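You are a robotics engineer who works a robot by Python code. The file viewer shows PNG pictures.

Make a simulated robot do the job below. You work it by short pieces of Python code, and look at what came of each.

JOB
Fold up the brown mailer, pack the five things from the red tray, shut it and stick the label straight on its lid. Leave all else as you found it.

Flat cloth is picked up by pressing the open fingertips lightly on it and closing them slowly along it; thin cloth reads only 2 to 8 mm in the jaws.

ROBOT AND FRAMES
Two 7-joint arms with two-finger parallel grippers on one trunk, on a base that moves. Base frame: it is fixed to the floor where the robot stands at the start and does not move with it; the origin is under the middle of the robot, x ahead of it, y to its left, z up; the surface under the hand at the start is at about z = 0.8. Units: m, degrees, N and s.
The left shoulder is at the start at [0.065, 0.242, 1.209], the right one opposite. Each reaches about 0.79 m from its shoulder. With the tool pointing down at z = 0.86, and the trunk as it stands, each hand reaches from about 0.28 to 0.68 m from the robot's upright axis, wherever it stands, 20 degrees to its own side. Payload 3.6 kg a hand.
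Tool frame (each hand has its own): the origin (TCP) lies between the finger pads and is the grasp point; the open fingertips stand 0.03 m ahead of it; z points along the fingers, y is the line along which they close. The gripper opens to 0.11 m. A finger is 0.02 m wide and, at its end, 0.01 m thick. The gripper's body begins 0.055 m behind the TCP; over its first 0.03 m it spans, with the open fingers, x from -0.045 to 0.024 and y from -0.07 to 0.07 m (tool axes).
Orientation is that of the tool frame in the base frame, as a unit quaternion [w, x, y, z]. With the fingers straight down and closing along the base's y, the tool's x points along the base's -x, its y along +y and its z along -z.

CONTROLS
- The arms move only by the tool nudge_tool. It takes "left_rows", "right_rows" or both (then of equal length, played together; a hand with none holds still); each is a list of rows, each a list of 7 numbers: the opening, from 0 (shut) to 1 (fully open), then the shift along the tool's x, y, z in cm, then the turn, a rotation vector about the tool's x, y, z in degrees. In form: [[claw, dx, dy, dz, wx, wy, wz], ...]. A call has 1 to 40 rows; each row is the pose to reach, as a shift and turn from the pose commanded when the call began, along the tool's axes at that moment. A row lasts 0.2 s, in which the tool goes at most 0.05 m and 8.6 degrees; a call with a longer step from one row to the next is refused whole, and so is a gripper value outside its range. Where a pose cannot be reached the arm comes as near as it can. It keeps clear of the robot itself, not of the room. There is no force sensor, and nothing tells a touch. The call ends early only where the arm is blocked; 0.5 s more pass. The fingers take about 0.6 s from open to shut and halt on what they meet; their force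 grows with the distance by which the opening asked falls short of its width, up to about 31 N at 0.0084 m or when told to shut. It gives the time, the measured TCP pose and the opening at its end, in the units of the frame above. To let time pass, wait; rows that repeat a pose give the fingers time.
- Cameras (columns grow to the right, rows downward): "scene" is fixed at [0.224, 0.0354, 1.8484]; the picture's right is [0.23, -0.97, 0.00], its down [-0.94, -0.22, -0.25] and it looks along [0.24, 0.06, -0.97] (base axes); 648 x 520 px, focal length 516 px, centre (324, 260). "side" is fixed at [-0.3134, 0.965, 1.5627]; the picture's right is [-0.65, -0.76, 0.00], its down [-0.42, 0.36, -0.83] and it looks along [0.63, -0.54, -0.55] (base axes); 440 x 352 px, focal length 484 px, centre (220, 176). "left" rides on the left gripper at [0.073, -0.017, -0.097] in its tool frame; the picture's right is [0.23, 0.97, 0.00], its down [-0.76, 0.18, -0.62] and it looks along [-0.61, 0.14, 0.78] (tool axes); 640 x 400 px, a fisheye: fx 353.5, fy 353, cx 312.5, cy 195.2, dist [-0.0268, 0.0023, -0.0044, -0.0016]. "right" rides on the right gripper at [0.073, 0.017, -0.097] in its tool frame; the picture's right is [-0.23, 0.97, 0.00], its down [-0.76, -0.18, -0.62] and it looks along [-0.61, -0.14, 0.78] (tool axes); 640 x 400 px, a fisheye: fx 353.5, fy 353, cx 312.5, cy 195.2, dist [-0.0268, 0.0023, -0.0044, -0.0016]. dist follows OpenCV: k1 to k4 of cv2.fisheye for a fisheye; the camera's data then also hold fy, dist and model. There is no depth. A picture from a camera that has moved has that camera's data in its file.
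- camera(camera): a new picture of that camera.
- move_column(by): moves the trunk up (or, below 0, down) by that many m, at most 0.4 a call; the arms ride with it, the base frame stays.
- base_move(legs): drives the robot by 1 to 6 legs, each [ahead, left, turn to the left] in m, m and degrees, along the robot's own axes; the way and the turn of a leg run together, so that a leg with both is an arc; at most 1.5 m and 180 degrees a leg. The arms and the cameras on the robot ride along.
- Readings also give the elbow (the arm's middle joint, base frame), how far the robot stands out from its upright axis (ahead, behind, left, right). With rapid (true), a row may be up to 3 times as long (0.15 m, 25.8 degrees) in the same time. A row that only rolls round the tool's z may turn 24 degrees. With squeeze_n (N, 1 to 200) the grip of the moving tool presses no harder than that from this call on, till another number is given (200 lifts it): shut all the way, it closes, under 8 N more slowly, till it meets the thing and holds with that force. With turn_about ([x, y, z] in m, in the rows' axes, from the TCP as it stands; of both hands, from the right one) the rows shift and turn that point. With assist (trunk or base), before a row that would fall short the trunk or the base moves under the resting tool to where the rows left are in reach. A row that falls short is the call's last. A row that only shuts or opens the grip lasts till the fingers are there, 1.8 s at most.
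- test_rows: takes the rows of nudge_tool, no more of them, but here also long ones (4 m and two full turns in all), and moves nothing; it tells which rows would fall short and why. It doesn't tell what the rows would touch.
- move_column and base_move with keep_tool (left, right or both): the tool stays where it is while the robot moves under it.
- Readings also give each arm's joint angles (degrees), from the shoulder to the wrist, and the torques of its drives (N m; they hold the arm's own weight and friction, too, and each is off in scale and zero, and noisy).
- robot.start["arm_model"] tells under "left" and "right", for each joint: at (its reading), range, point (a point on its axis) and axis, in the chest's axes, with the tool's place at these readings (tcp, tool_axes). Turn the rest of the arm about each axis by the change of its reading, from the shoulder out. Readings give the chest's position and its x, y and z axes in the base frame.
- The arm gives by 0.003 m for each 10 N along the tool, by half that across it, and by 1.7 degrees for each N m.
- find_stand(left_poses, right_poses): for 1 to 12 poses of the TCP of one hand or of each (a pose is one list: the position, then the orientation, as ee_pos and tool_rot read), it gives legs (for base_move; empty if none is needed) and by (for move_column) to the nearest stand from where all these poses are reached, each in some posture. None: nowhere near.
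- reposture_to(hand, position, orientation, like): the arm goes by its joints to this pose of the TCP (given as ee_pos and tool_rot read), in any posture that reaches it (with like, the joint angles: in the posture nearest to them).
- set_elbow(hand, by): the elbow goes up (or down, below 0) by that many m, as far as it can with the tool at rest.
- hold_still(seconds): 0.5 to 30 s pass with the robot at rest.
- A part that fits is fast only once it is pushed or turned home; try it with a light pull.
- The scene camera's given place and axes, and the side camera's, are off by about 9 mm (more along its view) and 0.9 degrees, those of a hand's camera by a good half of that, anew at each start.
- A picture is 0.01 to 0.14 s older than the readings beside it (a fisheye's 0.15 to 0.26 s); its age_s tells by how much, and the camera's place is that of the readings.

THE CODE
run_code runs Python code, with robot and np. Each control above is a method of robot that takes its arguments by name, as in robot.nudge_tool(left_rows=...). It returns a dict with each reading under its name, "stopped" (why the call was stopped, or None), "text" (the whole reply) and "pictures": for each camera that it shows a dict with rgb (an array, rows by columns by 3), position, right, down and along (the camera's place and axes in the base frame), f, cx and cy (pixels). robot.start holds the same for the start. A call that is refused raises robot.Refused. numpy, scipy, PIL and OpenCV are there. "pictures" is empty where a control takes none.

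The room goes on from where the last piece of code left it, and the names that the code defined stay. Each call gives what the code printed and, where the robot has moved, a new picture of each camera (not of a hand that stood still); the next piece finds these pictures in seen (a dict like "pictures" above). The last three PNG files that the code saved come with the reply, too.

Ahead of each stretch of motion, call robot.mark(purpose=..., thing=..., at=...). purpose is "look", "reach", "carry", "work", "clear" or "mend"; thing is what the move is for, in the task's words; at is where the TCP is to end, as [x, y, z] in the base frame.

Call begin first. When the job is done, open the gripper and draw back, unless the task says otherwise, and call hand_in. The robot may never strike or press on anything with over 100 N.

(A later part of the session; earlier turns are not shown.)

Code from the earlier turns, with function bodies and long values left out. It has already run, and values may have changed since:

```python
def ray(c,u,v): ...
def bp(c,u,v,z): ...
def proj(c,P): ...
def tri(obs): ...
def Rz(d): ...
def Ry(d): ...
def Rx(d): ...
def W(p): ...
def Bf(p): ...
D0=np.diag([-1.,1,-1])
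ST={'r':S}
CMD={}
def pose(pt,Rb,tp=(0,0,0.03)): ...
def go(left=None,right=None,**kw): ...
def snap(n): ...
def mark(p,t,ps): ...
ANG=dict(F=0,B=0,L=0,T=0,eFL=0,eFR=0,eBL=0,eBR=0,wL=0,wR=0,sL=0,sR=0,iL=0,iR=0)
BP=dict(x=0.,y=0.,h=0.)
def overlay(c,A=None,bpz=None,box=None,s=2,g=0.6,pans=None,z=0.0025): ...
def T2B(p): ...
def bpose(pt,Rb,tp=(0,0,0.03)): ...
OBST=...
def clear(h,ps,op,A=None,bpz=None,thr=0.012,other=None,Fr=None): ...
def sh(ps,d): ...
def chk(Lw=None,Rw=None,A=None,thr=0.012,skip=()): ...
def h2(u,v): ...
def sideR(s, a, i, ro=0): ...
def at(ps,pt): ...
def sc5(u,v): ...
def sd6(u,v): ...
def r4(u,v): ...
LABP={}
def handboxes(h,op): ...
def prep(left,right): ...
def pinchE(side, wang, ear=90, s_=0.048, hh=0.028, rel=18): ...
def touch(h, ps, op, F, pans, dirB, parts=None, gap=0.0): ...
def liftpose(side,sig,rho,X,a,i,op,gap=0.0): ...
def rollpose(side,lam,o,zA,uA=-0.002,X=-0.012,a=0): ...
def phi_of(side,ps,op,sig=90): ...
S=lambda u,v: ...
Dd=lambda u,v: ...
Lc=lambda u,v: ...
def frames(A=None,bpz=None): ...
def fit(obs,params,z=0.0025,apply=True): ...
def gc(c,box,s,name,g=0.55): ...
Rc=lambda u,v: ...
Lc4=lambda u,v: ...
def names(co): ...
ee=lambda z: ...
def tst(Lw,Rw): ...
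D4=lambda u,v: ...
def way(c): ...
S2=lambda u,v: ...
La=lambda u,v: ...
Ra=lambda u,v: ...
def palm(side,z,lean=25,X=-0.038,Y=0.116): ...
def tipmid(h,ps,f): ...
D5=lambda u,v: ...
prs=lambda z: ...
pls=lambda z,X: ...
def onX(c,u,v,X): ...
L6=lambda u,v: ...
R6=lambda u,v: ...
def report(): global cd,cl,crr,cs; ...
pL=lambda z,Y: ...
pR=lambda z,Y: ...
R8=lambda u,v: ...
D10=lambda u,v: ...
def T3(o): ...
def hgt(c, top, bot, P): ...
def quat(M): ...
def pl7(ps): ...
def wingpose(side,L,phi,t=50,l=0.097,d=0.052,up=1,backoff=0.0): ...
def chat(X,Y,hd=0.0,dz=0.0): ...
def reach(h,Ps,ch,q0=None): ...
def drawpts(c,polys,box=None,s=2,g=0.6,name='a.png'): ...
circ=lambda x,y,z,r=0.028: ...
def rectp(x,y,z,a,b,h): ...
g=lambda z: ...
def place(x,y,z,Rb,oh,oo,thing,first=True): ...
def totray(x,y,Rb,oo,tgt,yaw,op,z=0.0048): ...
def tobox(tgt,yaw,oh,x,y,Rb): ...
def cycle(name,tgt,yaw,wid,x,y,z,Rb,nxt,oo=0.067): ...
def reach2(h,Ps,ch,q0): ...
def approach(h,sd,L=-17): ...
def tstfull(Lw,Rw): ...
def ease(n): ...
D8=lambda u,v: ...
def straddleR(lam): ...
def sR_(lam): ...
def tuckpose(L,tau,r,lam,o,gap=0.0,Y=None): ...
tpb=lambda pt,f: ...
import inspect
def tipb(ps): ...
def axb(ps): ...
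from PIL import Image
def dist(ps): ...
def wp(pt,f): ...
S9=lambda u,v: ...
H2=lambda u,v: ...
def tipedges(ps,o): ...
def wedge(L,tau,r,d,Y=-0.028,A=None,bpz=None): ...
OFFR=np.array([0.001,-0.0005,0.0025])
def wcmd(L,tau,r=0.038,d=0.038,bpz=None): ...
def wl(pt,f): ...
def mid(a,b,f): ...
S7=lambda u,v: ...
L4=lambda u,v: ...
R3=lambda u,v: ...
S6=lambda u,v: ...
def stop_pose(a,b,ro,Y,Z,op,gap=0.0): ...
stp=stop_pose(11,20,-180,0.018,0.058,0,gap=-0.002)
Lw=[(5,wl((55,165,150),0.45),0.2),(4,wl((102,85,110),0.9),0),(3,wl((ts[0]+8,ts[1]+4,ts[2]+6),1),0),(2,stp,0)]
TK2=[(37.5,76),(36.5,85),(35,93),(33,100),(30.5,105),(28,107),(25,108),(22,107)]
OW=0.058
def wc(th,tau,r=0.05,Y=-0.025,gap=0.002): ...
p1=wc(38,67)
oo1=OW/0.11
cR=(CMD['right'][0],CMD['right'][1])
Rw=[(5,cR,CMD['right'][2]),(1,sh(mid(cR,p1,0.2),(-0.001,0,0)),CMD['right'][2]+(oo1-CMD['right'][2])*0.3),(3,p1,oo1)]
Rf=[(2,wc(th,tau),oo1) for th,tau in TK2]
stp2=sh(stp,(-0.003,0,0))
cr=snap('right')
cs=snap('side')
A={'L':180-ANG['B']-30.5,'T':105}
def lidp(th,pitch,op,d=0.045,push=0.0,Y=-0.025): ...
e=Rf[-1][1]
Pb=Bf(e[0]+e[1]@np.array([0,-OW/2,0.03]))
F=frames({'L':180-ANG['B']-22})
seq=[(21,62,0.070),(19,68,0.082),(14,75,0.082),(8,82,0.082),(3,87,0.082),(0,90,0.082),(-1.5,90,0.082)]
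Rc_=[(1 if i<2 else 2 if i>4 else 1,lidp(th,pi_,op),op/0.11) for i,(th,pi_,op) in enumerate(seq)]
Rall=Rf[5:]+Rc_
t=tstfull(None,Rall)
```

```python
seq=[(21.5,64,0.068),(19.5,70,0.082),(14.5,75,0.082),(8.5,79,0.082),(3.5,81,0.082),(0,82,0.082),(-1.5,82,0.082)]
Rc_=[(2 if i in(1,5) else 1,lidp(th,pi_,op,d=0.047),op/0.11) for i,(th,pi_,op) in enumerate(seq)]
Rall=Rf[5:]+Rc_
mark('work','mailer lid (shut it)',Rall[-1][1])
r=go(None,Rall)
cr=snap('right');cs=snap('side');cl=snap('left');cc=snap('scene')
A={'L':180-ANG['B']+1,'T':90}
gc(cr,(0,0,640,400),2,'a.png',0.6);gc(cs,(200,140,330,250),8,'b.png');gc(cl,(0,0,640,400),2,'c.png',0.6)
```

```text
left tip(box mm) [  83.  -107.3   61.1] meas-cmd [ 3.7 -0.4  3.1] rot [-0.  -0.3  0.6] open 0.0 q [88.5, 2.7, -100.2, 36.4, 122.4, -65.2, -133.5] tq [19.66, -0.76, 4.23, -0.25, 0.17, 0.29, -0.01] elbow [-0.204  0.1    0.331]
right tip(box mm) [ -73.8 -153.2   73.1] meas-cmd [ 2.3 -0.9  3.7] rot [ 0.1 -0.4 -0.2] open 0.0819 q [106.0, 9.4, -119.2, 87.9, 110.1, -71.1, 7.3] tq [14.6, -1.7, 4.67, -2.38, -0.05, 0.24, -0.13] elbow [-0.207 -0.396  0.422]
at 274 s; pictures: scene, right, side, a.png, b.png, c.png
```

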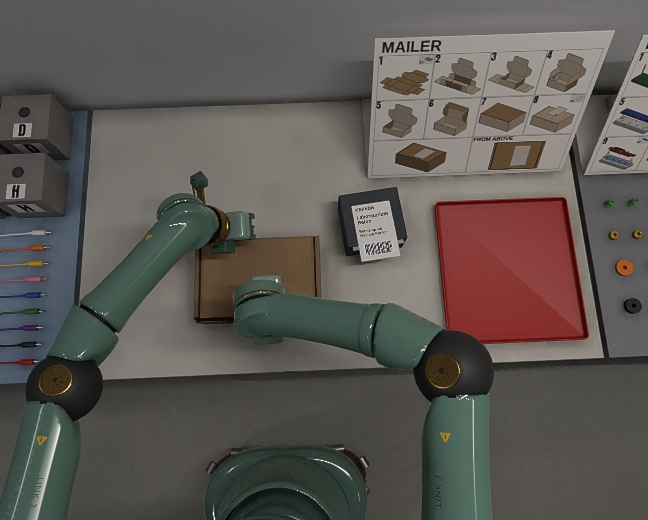

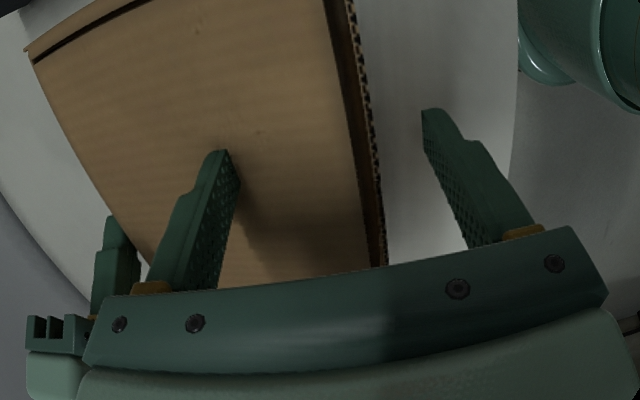

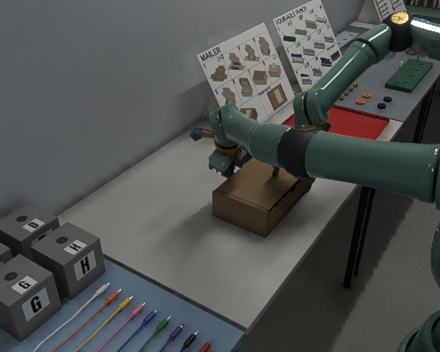

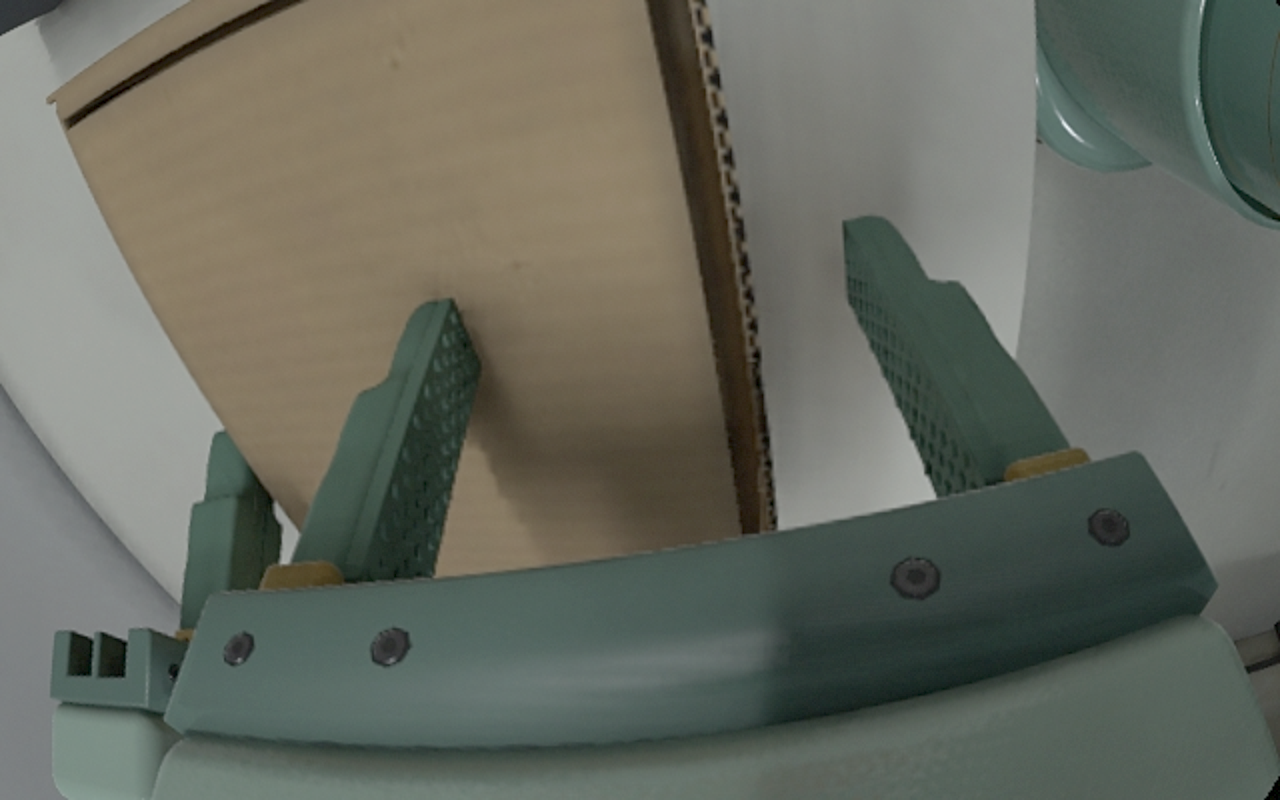

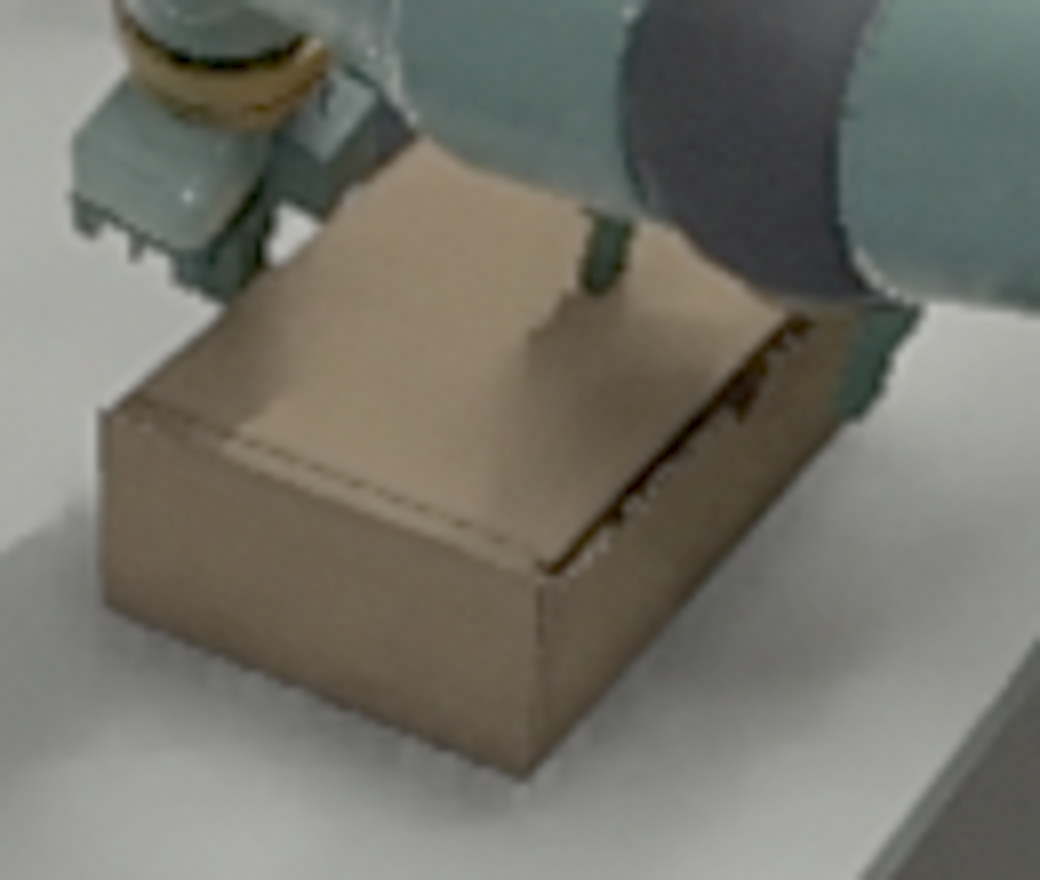

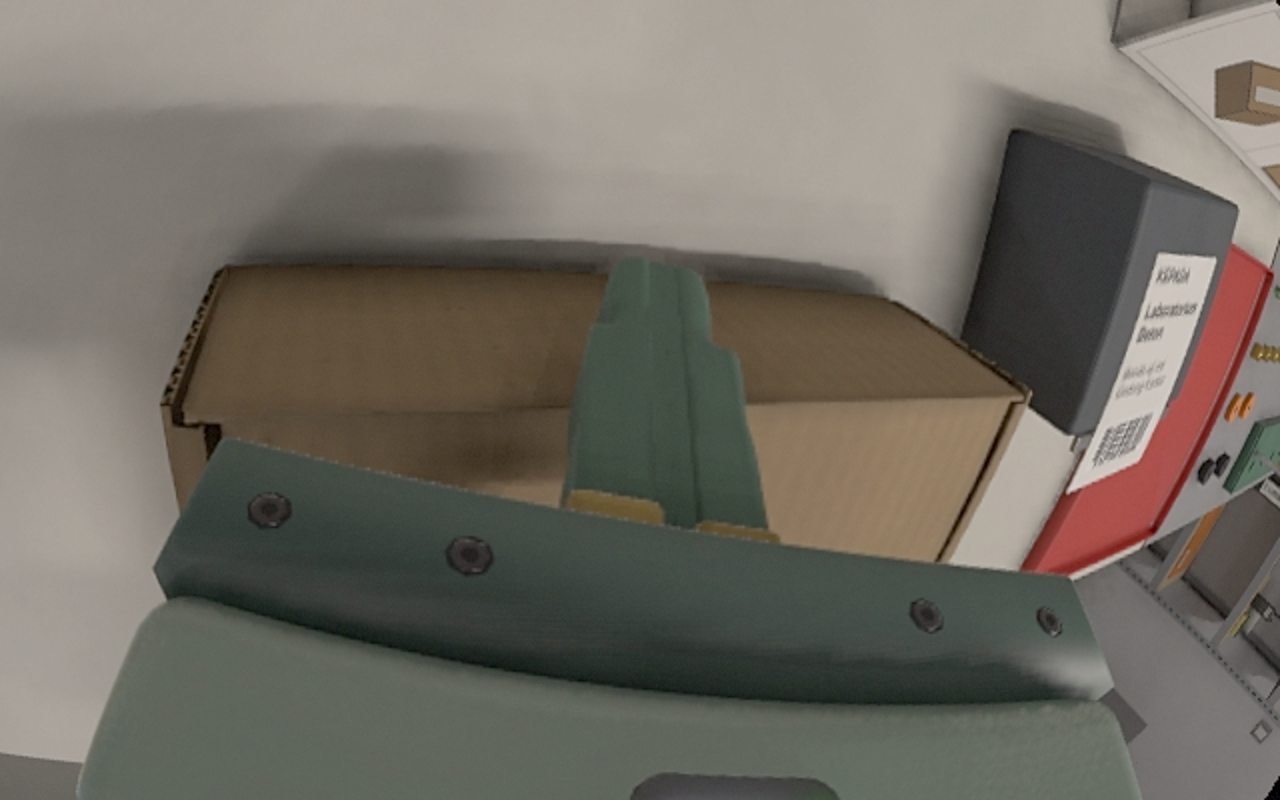

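```python
print(LABP,OBST)
gc(cl,(470,50,630,270),6,'a.png',0.6)
gc(cc,(330,180,420,275),12,'b.png',0.7)
LP=np.array(LABP)
for c,n in((cl,'l'),(cc,'c')): print(n,np.round(proj(c,W(LP if LP.shape[1]==3 else np.c_[LP,np.full(4,0.075)])),1))
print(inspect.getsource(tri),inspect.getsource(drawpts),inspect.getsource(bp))
```

```text
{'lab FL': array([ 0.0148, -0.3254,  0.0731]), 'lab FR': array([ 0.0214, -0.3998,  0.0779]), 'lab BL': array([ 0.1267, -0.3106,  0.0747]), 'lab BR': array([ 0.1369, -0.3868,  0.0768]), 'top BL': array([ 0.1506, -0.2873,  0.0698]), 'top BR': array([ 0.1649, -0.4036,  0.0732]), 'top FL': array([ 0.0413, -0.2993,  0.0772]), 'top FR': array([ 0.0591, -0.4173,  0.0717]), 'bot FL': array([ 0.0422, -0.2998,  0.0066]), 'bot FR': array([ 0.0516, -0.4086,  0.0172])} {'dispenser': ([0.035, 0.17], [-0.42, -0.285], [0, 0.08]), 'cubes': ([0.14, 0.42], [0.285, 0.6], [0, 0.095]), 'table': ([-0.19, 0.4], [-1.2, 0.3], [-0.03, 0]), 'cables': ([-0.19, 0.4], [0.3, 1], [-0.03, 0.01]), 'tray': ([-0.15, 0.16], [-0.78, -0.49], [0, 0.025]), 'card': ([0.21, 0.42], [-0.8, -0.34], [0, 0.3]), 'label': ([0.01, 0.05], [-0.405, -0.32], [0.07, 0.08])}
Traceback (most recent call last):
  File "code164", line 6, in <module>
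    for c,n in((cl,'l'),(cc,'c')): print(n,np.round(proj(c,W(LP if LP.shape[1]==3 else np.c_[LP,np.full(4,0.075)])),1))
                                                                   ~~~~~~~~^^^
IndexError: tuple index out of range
at 274 s; pictures: a.png, b.png
```

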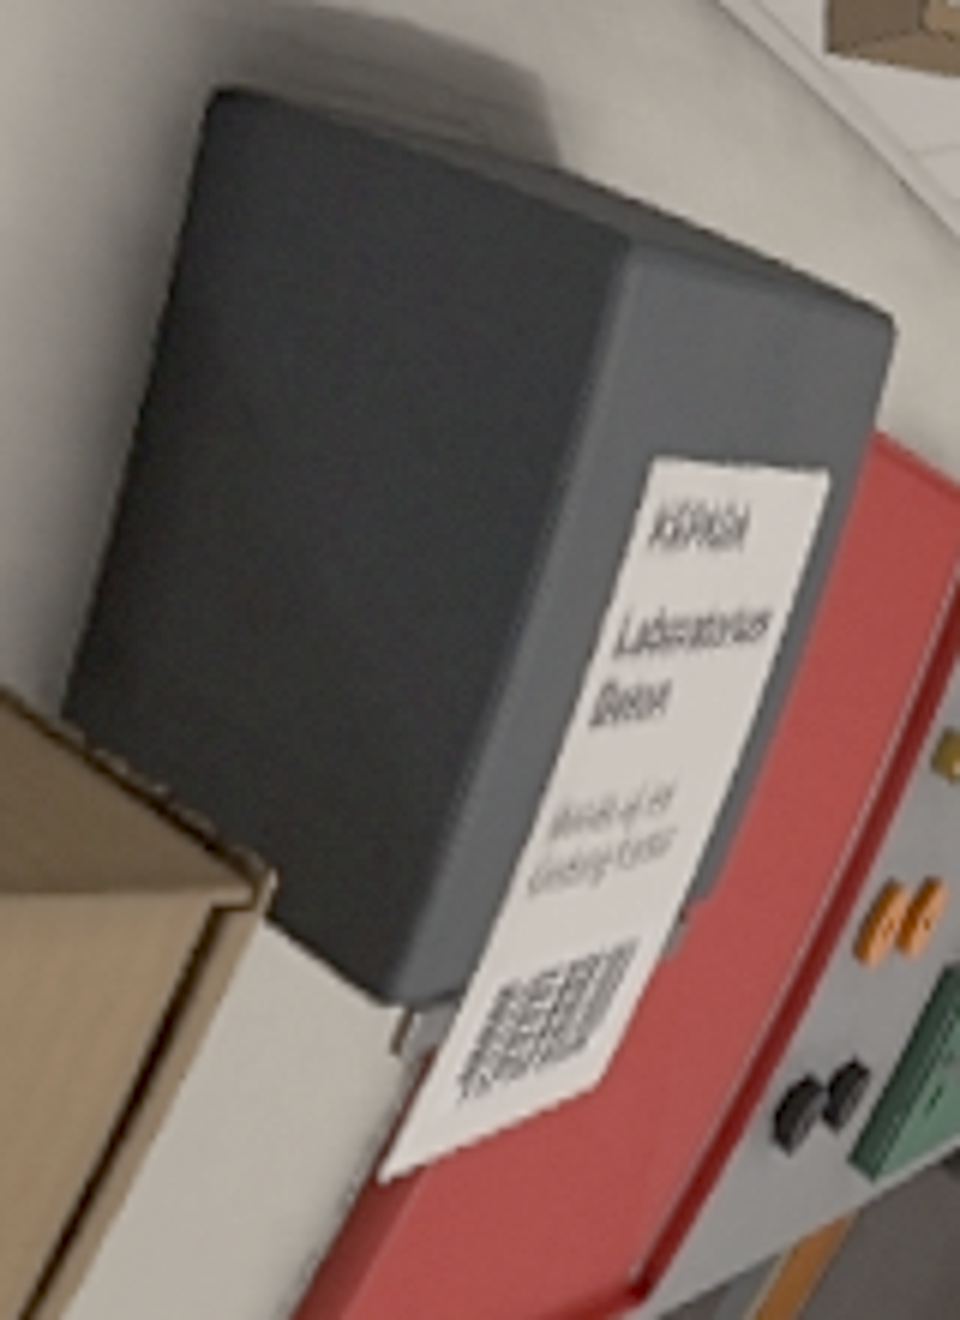

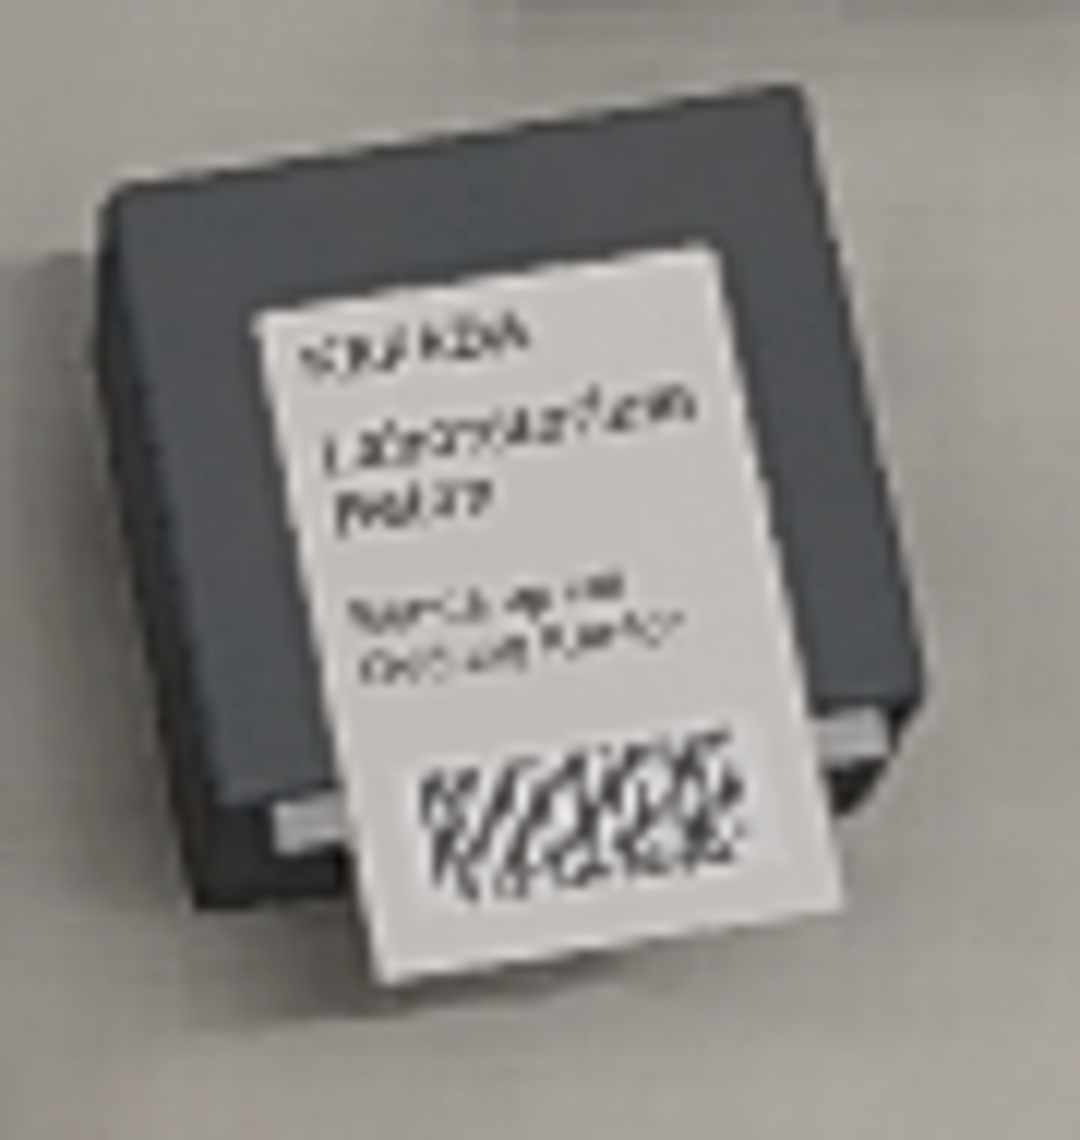

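```python
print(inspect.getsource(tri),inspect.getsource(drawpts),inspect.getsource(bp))
L6=lambda u,v:(470+u/6-.5,50+v/6-.5);C12=lambda u,v:(330+u/12-.5,180+v/12-.5)
lo={'FL':((378,1183),(378,985)),'FR':((597,1090),(846,908)),'BL':((652,458),(251,314)),'BR':((831,468),(716,243)),'bar':((398,1052),(280,855))}
def tri2(cs_,uvs):
    A=np.zeros((3,3));b=np.zeros(3)
    for c,uv in zip(cs_,uvs):
        d=np.array(ray(c,*uv),float).reshape(-1)[-3:];d/=np.linalg.norm(d);Pm=np.eye(3)-np.outer(d,d);A+=Pm;b+=Pm@c['position']
    p=np.linalg.solve(A,b);return Bf(p),[np.round(proj(c,p)-uv,1).tolist() for c,uv in zip(cs_,uvs)]
for k,(a,b) in lo.items():
    p,e=tri2([cl,cc],[L6(*a),C12(*b)]);print(k,np.round(p*1e3,1),e)
```

```text
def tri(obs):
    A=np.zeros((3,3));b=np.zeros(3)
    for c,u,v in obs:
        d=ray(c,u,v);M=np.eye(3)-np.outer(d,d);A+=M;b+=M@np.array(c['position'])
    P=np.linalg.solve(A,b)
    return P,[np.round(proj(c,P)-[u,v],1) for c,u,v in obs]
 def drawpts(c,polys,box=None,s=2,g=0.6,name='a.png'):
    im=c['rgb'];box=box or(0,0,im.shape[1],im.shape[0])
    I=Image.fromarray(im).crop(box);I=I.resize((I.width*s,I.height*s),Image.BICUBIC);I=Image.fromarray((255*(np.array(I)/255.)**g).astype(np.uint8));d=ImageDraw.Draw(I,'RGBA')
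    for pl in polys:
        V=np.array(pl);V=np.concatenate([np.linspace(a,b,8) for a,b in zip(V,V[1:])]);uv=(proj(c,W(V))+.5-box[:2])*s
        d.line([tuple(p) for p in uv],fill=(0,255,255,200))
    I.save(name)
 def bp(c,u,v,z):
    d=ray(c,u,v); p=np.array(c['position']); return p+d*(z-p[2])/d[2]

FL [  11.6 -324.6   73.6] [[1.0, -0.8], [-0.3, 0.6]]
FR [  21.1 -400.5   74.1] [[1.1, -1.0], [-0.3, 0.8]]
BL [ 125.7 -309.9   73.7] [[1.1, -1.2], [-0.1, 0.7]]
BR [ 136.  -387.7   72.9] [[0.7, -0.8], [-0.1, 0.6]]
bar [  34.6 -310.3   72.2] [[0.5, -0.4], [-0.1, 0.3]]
at 274 s; pictures: none, as the robot has not moved
```

```python
ANG.update({'L':180-ANG['B'],'T':88});BP['x']-=0.001
LH=7.1;LN=np.array([0.0164,-0.3625,0.0737]);LU=Rz(LH)@np.array([1.,0,0])
def labp(s,al,dz=0.0): return sh(pose(LN+LU*s+[0,0,dz],Rz(LH)@sR_(90-al)),-OFFR)
pre=labp(-0.022,7,0.002)
cR=(CMD['right'][0],CMD['right'][1])
Rw=[(2,sh(cR,(0,-0.004,0.03)),CMD['right'][2]),(4,pose((-0.075,-0.25,0.135),Rz(3)@sR_(36)),0.55),(4,pose((-0.045,-0.345,0.10),Rz(6)@sR_(66)),0.35),(3,pre,0.3)]
Mlw=Ry(-14)@Rx(-12)@Rz(-180)@D0
cL=(CMD['left'][0],CMD['left'][1])
Lw=[(1,sh(cL,(0.004,0.002,0.006)),0),(3,sh(cL,(0.0,0.035,0.05)),0.1),(5,bpose((0.06,0.14,0.14),Mlw),0.35)]
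chk(Lw,Rw,thr=0.012)
t=tstfull(Lw,Rw+[(3,labp(0.016,6),0.3)]);print(t[0],t[2])
T,n=prep(Lw,Rw);qr=np.array(ST['r']['right_joint angles'])
for i,o in enumerate(reach2('right',[(t[0],t[1]) for t in T['right']],None,qr)): print(i+1,o)
print(clear('right',sh(labp(0.016,6),OFFR),0.3,thr=0.015))
```

```text
1 left ['f+tip/B:3', 'f+/B:10', 'f-tip/B:3', 'f-/B:5', 'f+tip/L:2', 'f+/L:9', 'f-tip/L:2', 'f-/L:4']
1 right ['f-tip/L:7']
2 left ['f+tip/B:5', 'f-tip/B:5', 'f+tip/L:5', 'f-tip/L:5']
3 left ['f-tip/B:9', 'f+tip/L:12', 'f-tip/L:8']
14 right ['label:16']
17 every row is in reach
1 (0, 0, [83, 15, -87, 89, 101, -104, 15], [-0.22, -0.42, 0.31])
2 (0, 0, [85, 16, -87, 90, 104, -106, 16], [-0.21, -0.43, 0.32])
3 (0, 0, [87, 18, -88, 94, 102, -105, 18], [-0.21, -0.44, 0.33])
4 (0, 0, [88, 23, -88, 103, 97, -104, 21], [-0.22, -0.47, 0.34])
5 (0, 0, [86, 29, -88, 111, 88, -104, 23], [-0.23, -0.5, 0.33])
6 (0, 0, [82, 35, -85, 119, 79, -106, 24], [-0.25, -0.52, 0.32])
7 (0, 0, [73, 40, -79, 124, 67, -106, 21], [-0.28, -0.55, 0.29])
8 (0, 0, [59, 44, -69, 128, 52, -102, 12], [-0.32, -0.57, 0.25])
9 (0, 0, [44, 47, -58, 129, 35, -91, 1], [-0.37, -0.58, 0.21])
10 (0, 0, [31, 48, -49, 127, 19, -76, -6], [-0.41, -0.59, 0.19])
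11 (0, 0, [23, 47, -44, 123, 5, -63, -9], [-0.44, -0.59, 0.18])
12 (0, 0, [19, 45, -40, 116, -11, -50, -7], [-0.45, -0.58, 0.16])
13 (0, 0, [16, 41, -38, 109, -28, -40, -1], [-0.46, -0.56, 0.15])
14 (0, 0, [15, 39, -36, 105, -38, -35, 4], [-0.46, -0.55, 0.14])
['dispenser:3', 'table:17', 'label:10']
at 274 s; pictures: scene, side
```

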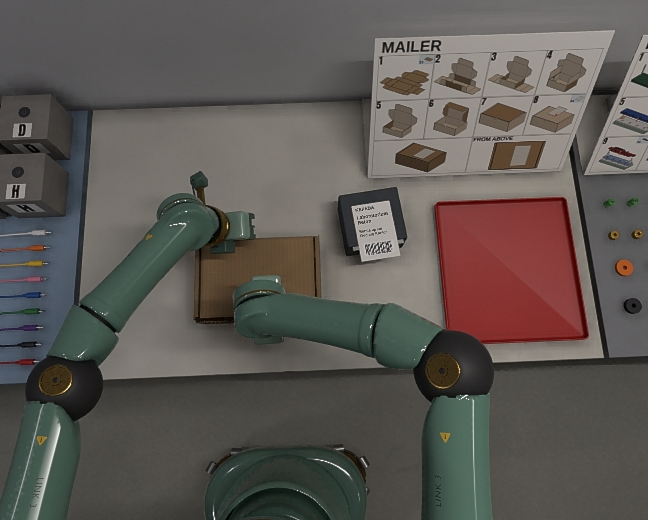

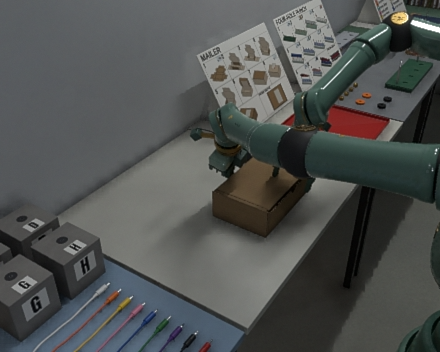

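```python
mark('reach','label',pre)
r=go(Lw,Rw)
cr=snap('right');cs=snap('side');cl=snap('left');cc=snap('scene')
def labpoly(c0,u,v,L=0.1153,Wd=0.077): return [c0+v*Wd/2,c0+v*Wd/2+u*L,c0-v*Wd/2+u*L,c0-v*Wd/2,c0+v*Wd/2]
LV=Rz(LH)@np.array([0,1.,0])
drawpts(cr,[labpoly(LN,LU,LV)],name='a.png')
overlay(cc,box=(180,220,340,340),s=7).save('b.png');gc(cl,(0,0,640,400),2,'c.png',0.6)
```

```text
left tip(box mm) [ 50.8  15.5 142.3] meas-cmd [1.8 1.  2.3] rot [-0.  -0.6  0.1] open 0.038 q [104.0, 27.7, -107.2, 73.6, 116.3, -69.2, -116.6] tq [18.66, 0.15, 6.43, -1.21, -0.03, 0.2, 0.03] elbow [-0.228  0.233  0.409]
right tip(box mm) [  -4.9 -363.7   75.8] meas-cmd [1.5 1.  2.6] rot [-0.2 -0.2  0.1] open 0.0328 q [79.0, 48.4, -123.6, 105.5, -20.0, -79.4, 63.1] tq [11.64, -0.33, 5.1, 0.5, -0.7, -0.8, -0.19] elbow [-0.308 -0.587  0.3  ]
at 278 s; pictures: scene, right, left, side, a.png, b.png, c.png
```

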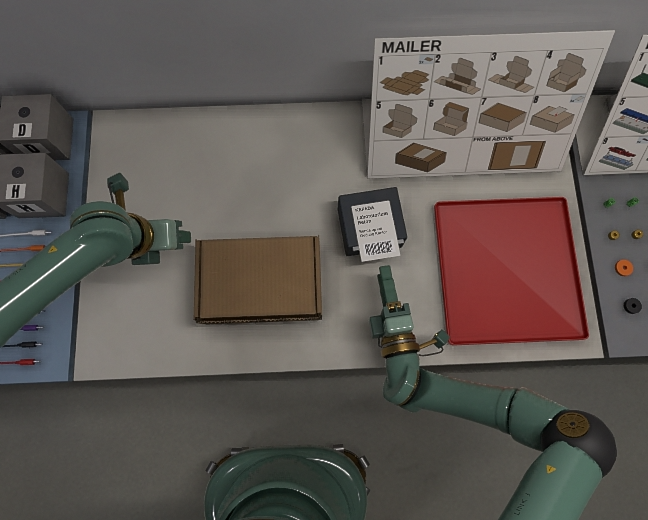

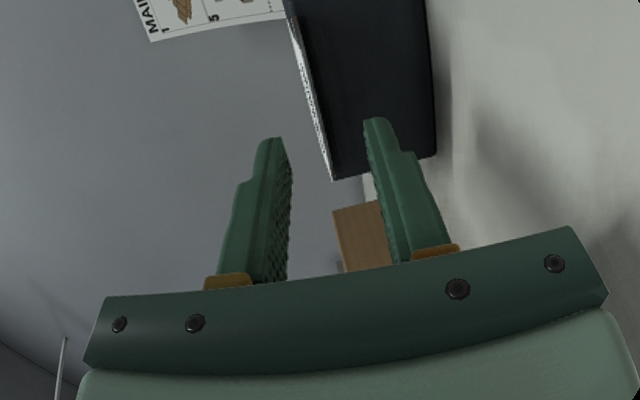

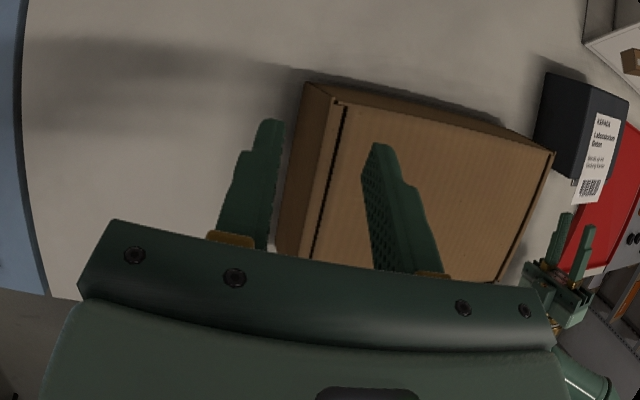

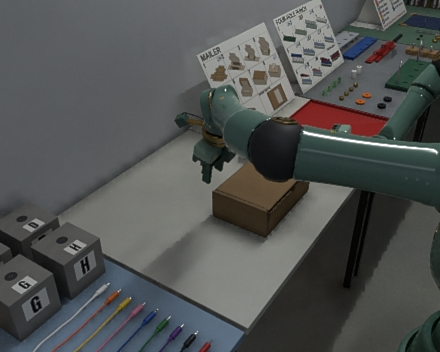

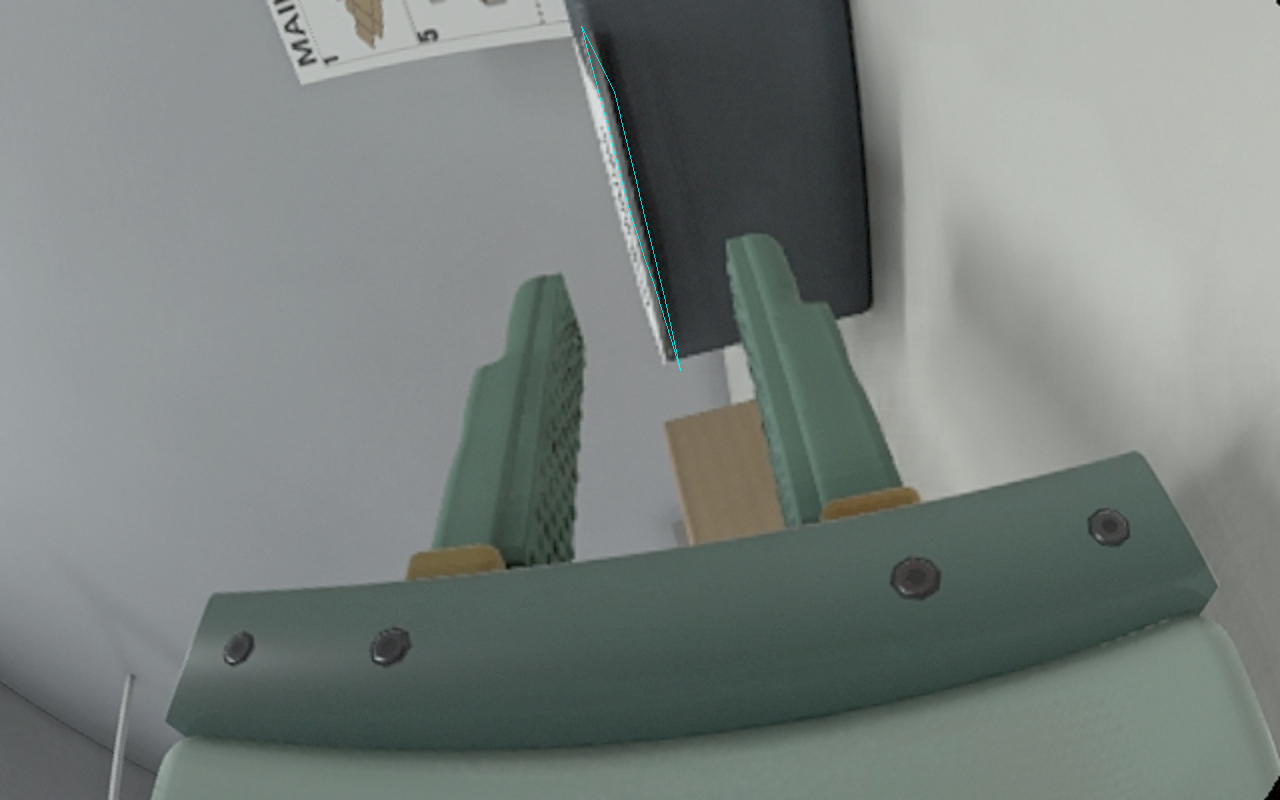

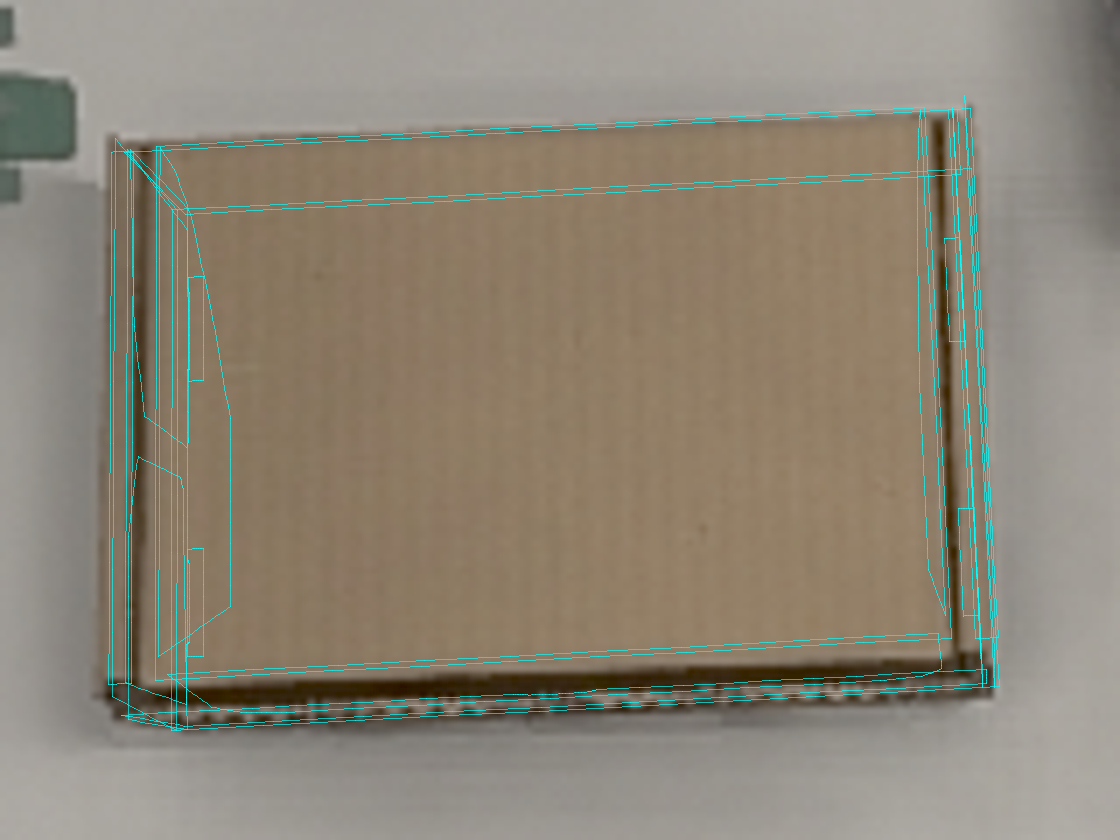

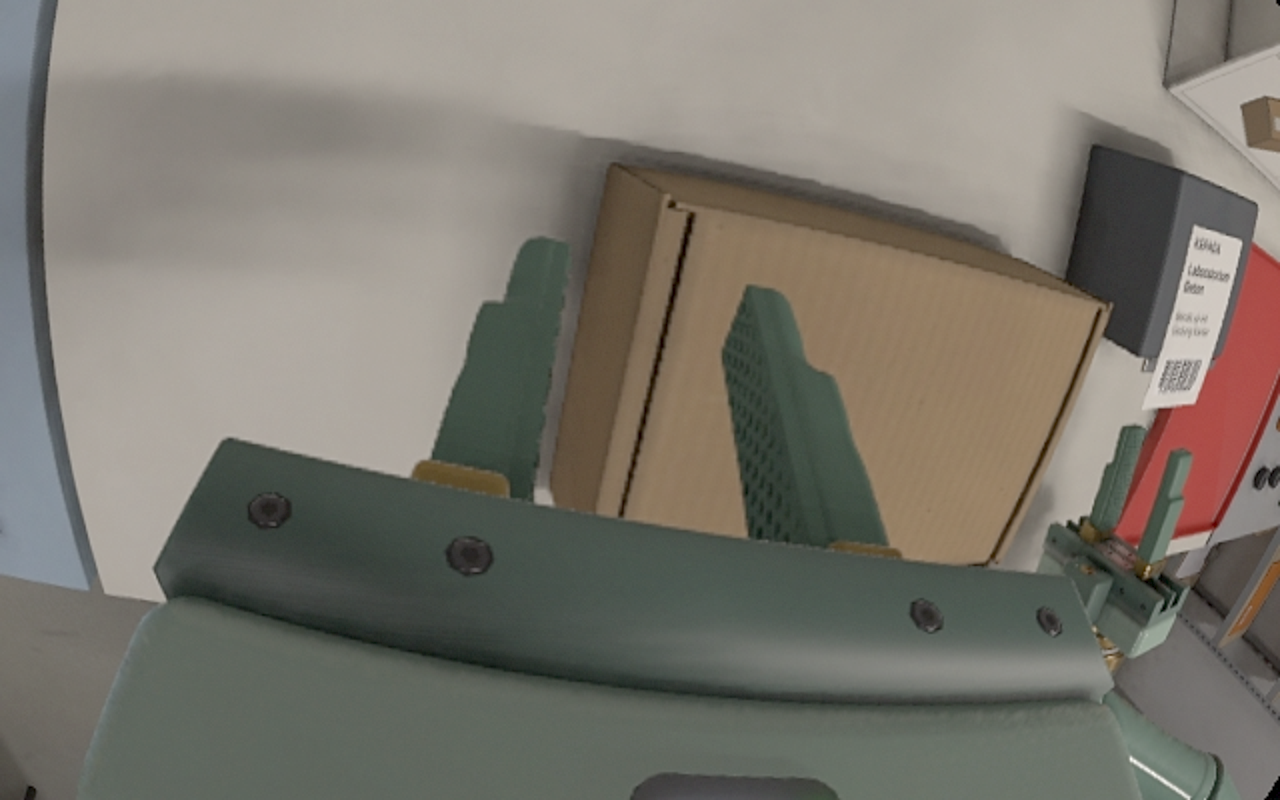

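```python
gc(cs,(200,150,320,245),9,'c.png')
gc(cr,(260,0,400,210),5,'b.png',0.7)
LN[2]=0.0758;OFFR=np.array([0.0012,0.0007,0.0026])
g=labp(0.016,6)
Rw=[(3,g,0.22),(1,g,0)]
mark('reach','label',g)
r=go(None,Rw)
cr=snap('right');cl=snap('left')
I=Image.fromarray(np.vstack([cr['rgb'][0:300,160:480],cl['rgb'][50:350,320:640]])).resize((640,1200),Image.BICUBIC);Image.fromarray((255*(np.array(I)/255.)**0.65).astype(np.uint8)).save('a.png')
```

```text
left tip(box mm) [ 50.5  15.6 142.5] meas-cmd [1.5 1.1 2.5] rot [-0.  -0.6  0.1] open 0.038 q [104.0, 27.7, -107.2, 73.6, 116.3, -69.2, -116.6] tq [18.24, -0.28, 6.37, -1.25, -0.06, 0.22, 0.01] elbow [-0.228  0.233  0.409]
right tip(box mm) [  31.7 -362.2   78.2] meas-cmd [ 0.7 -1.   5. ] rot [-0.1 -0.4 -0.1] open 0.0002 q [79.5, 44.7, -121.6, 97.6, -20.9, -74.5, 63.9] tq [11.61, -0.26, 4.35, -0.52, -0.47, -0.18, -0.16] elbow [-0.294 -0.569  0.3  ]
at 279 s; pictures: scene, right, side, c.png, b.png, a.png
```

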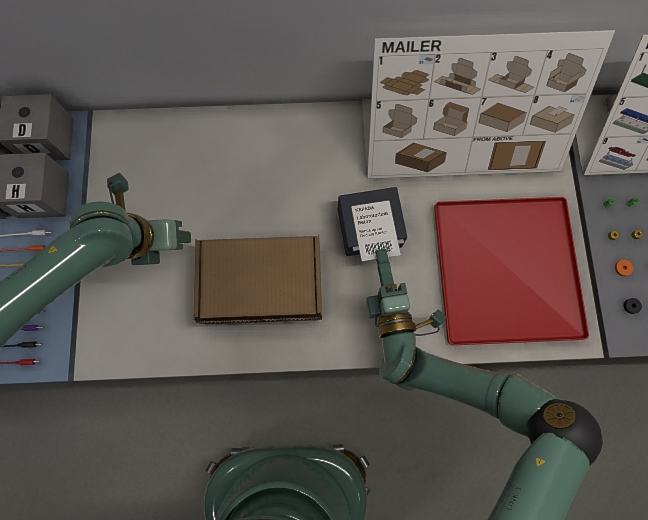

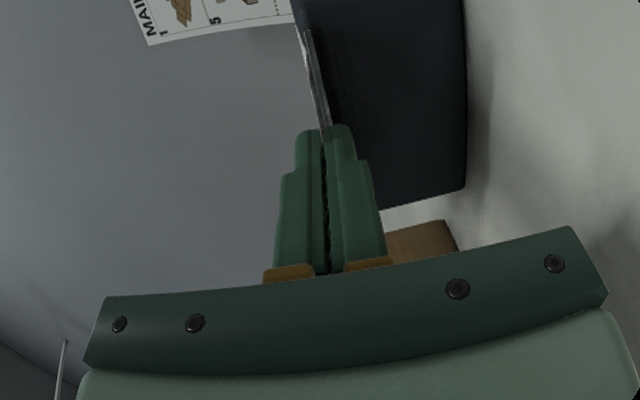

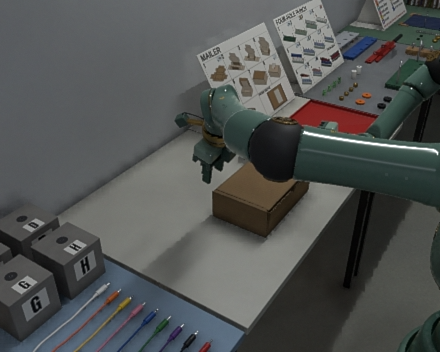

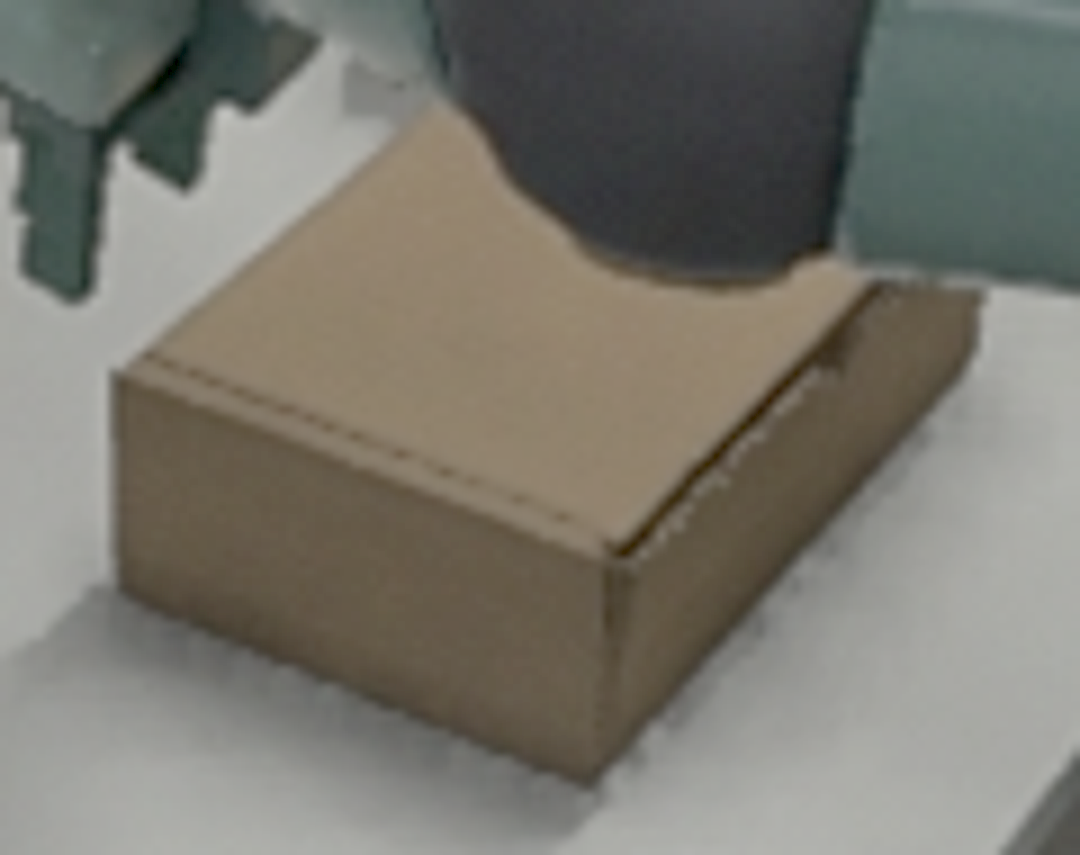

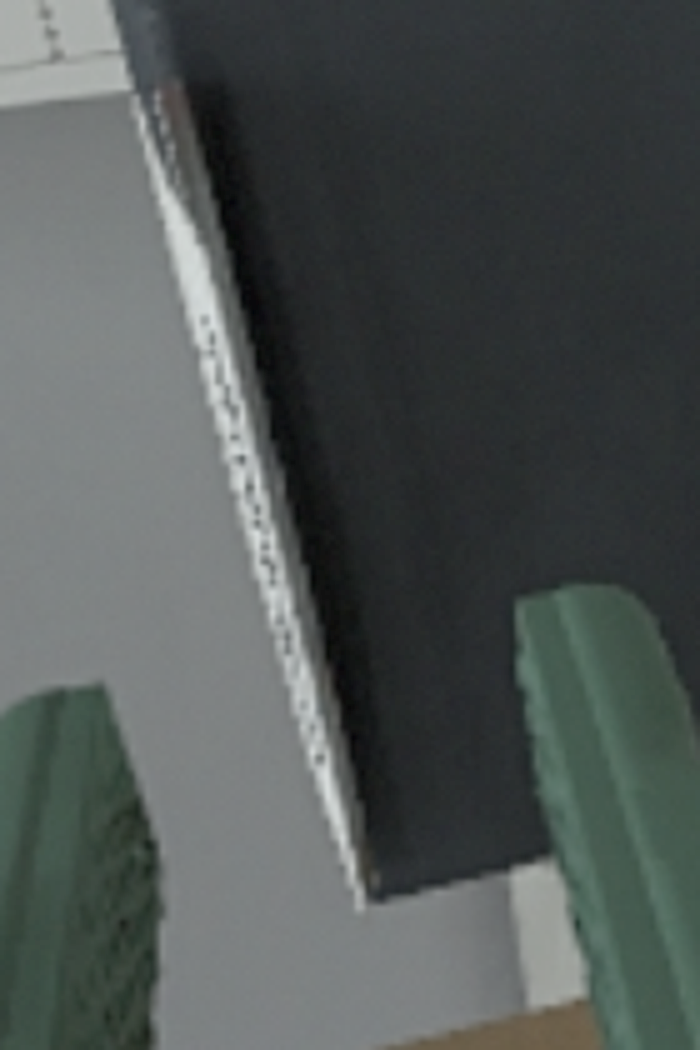

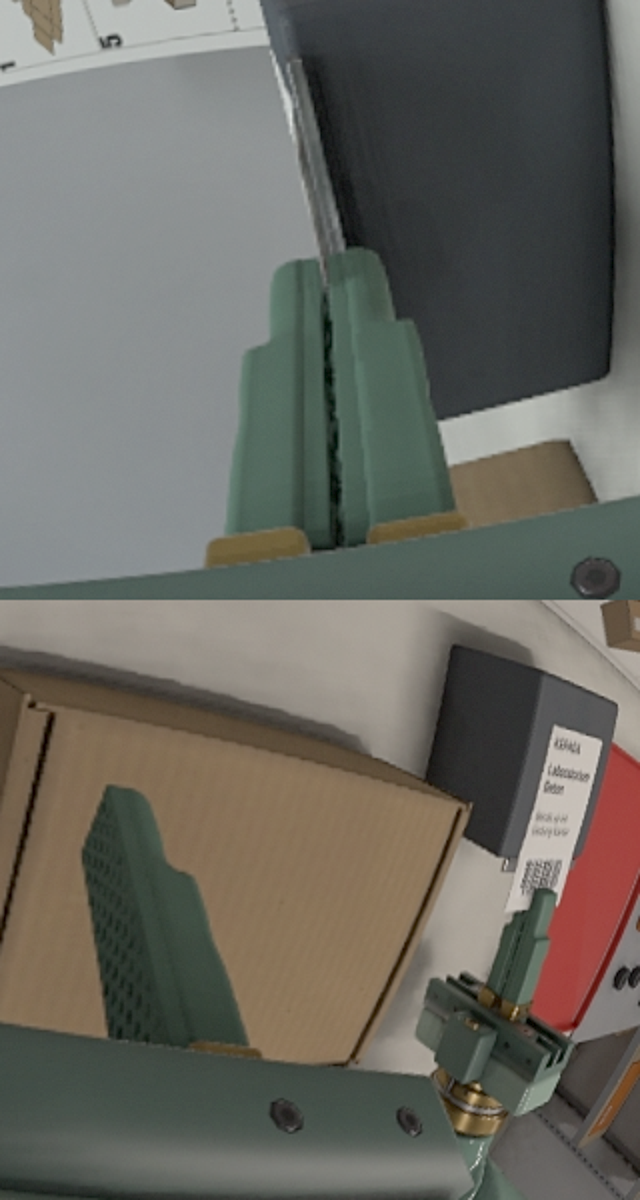

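```python
cc0=snap('scene')
up=sh(pose(LN+LU*0.006+[0,0,0.035],Rz(LH)@sR_(84)),-OFFR)
mark('carry','label',up)
r=go(None,[(1,sh(g,(-0.001,0,0.005)),0),(3,up,0)])
cr=snap('right');cl=snap('left');cc=snap('scene')
I=Image.fromarray(np.vstack([cr['rgb'][0:300,160:480],cl['rgb'][50:350,320:640]])).resize((640,1200),Image.BICUBIC);Image.fromarray((255*(np.array(I)/255.)**0.65).astype(np.uint8)).save('a.png')
gc(cc,(330,180,420,285),10,'b.png',0.7)
```

```text
left tip(box mm) [ 50.6  15.6 142.3] meas-cmd [1.6 1.1 2.3] rot [-0.  -0.5  0.1] open 0.038 q [104.1, 27.8, -107.2, 73.7, 116.3, -69.3, -116.5] tq [18.49, -0.21, 6.53, -0.98, -0.05, 0.2, 0.06] elbow [-0.228  0.235  0.408]
right tip(box mm) [  21.5 -362.4  111.2] meas-cmd [0.3 0.1 3. ] rot [-0.2 -0.   0.1] open 0.0002 q [84.4, 48.7, -122.4, 106.0, -17.1, -75.2, 59.4] tq [12.75, -0.51, 5.54, -0.84, -0.82, -0.72, -0.1] elbow [-0.301 -0.587  0.317]
at 281 s; pictures: scene, right, side, a.png, b.png
```

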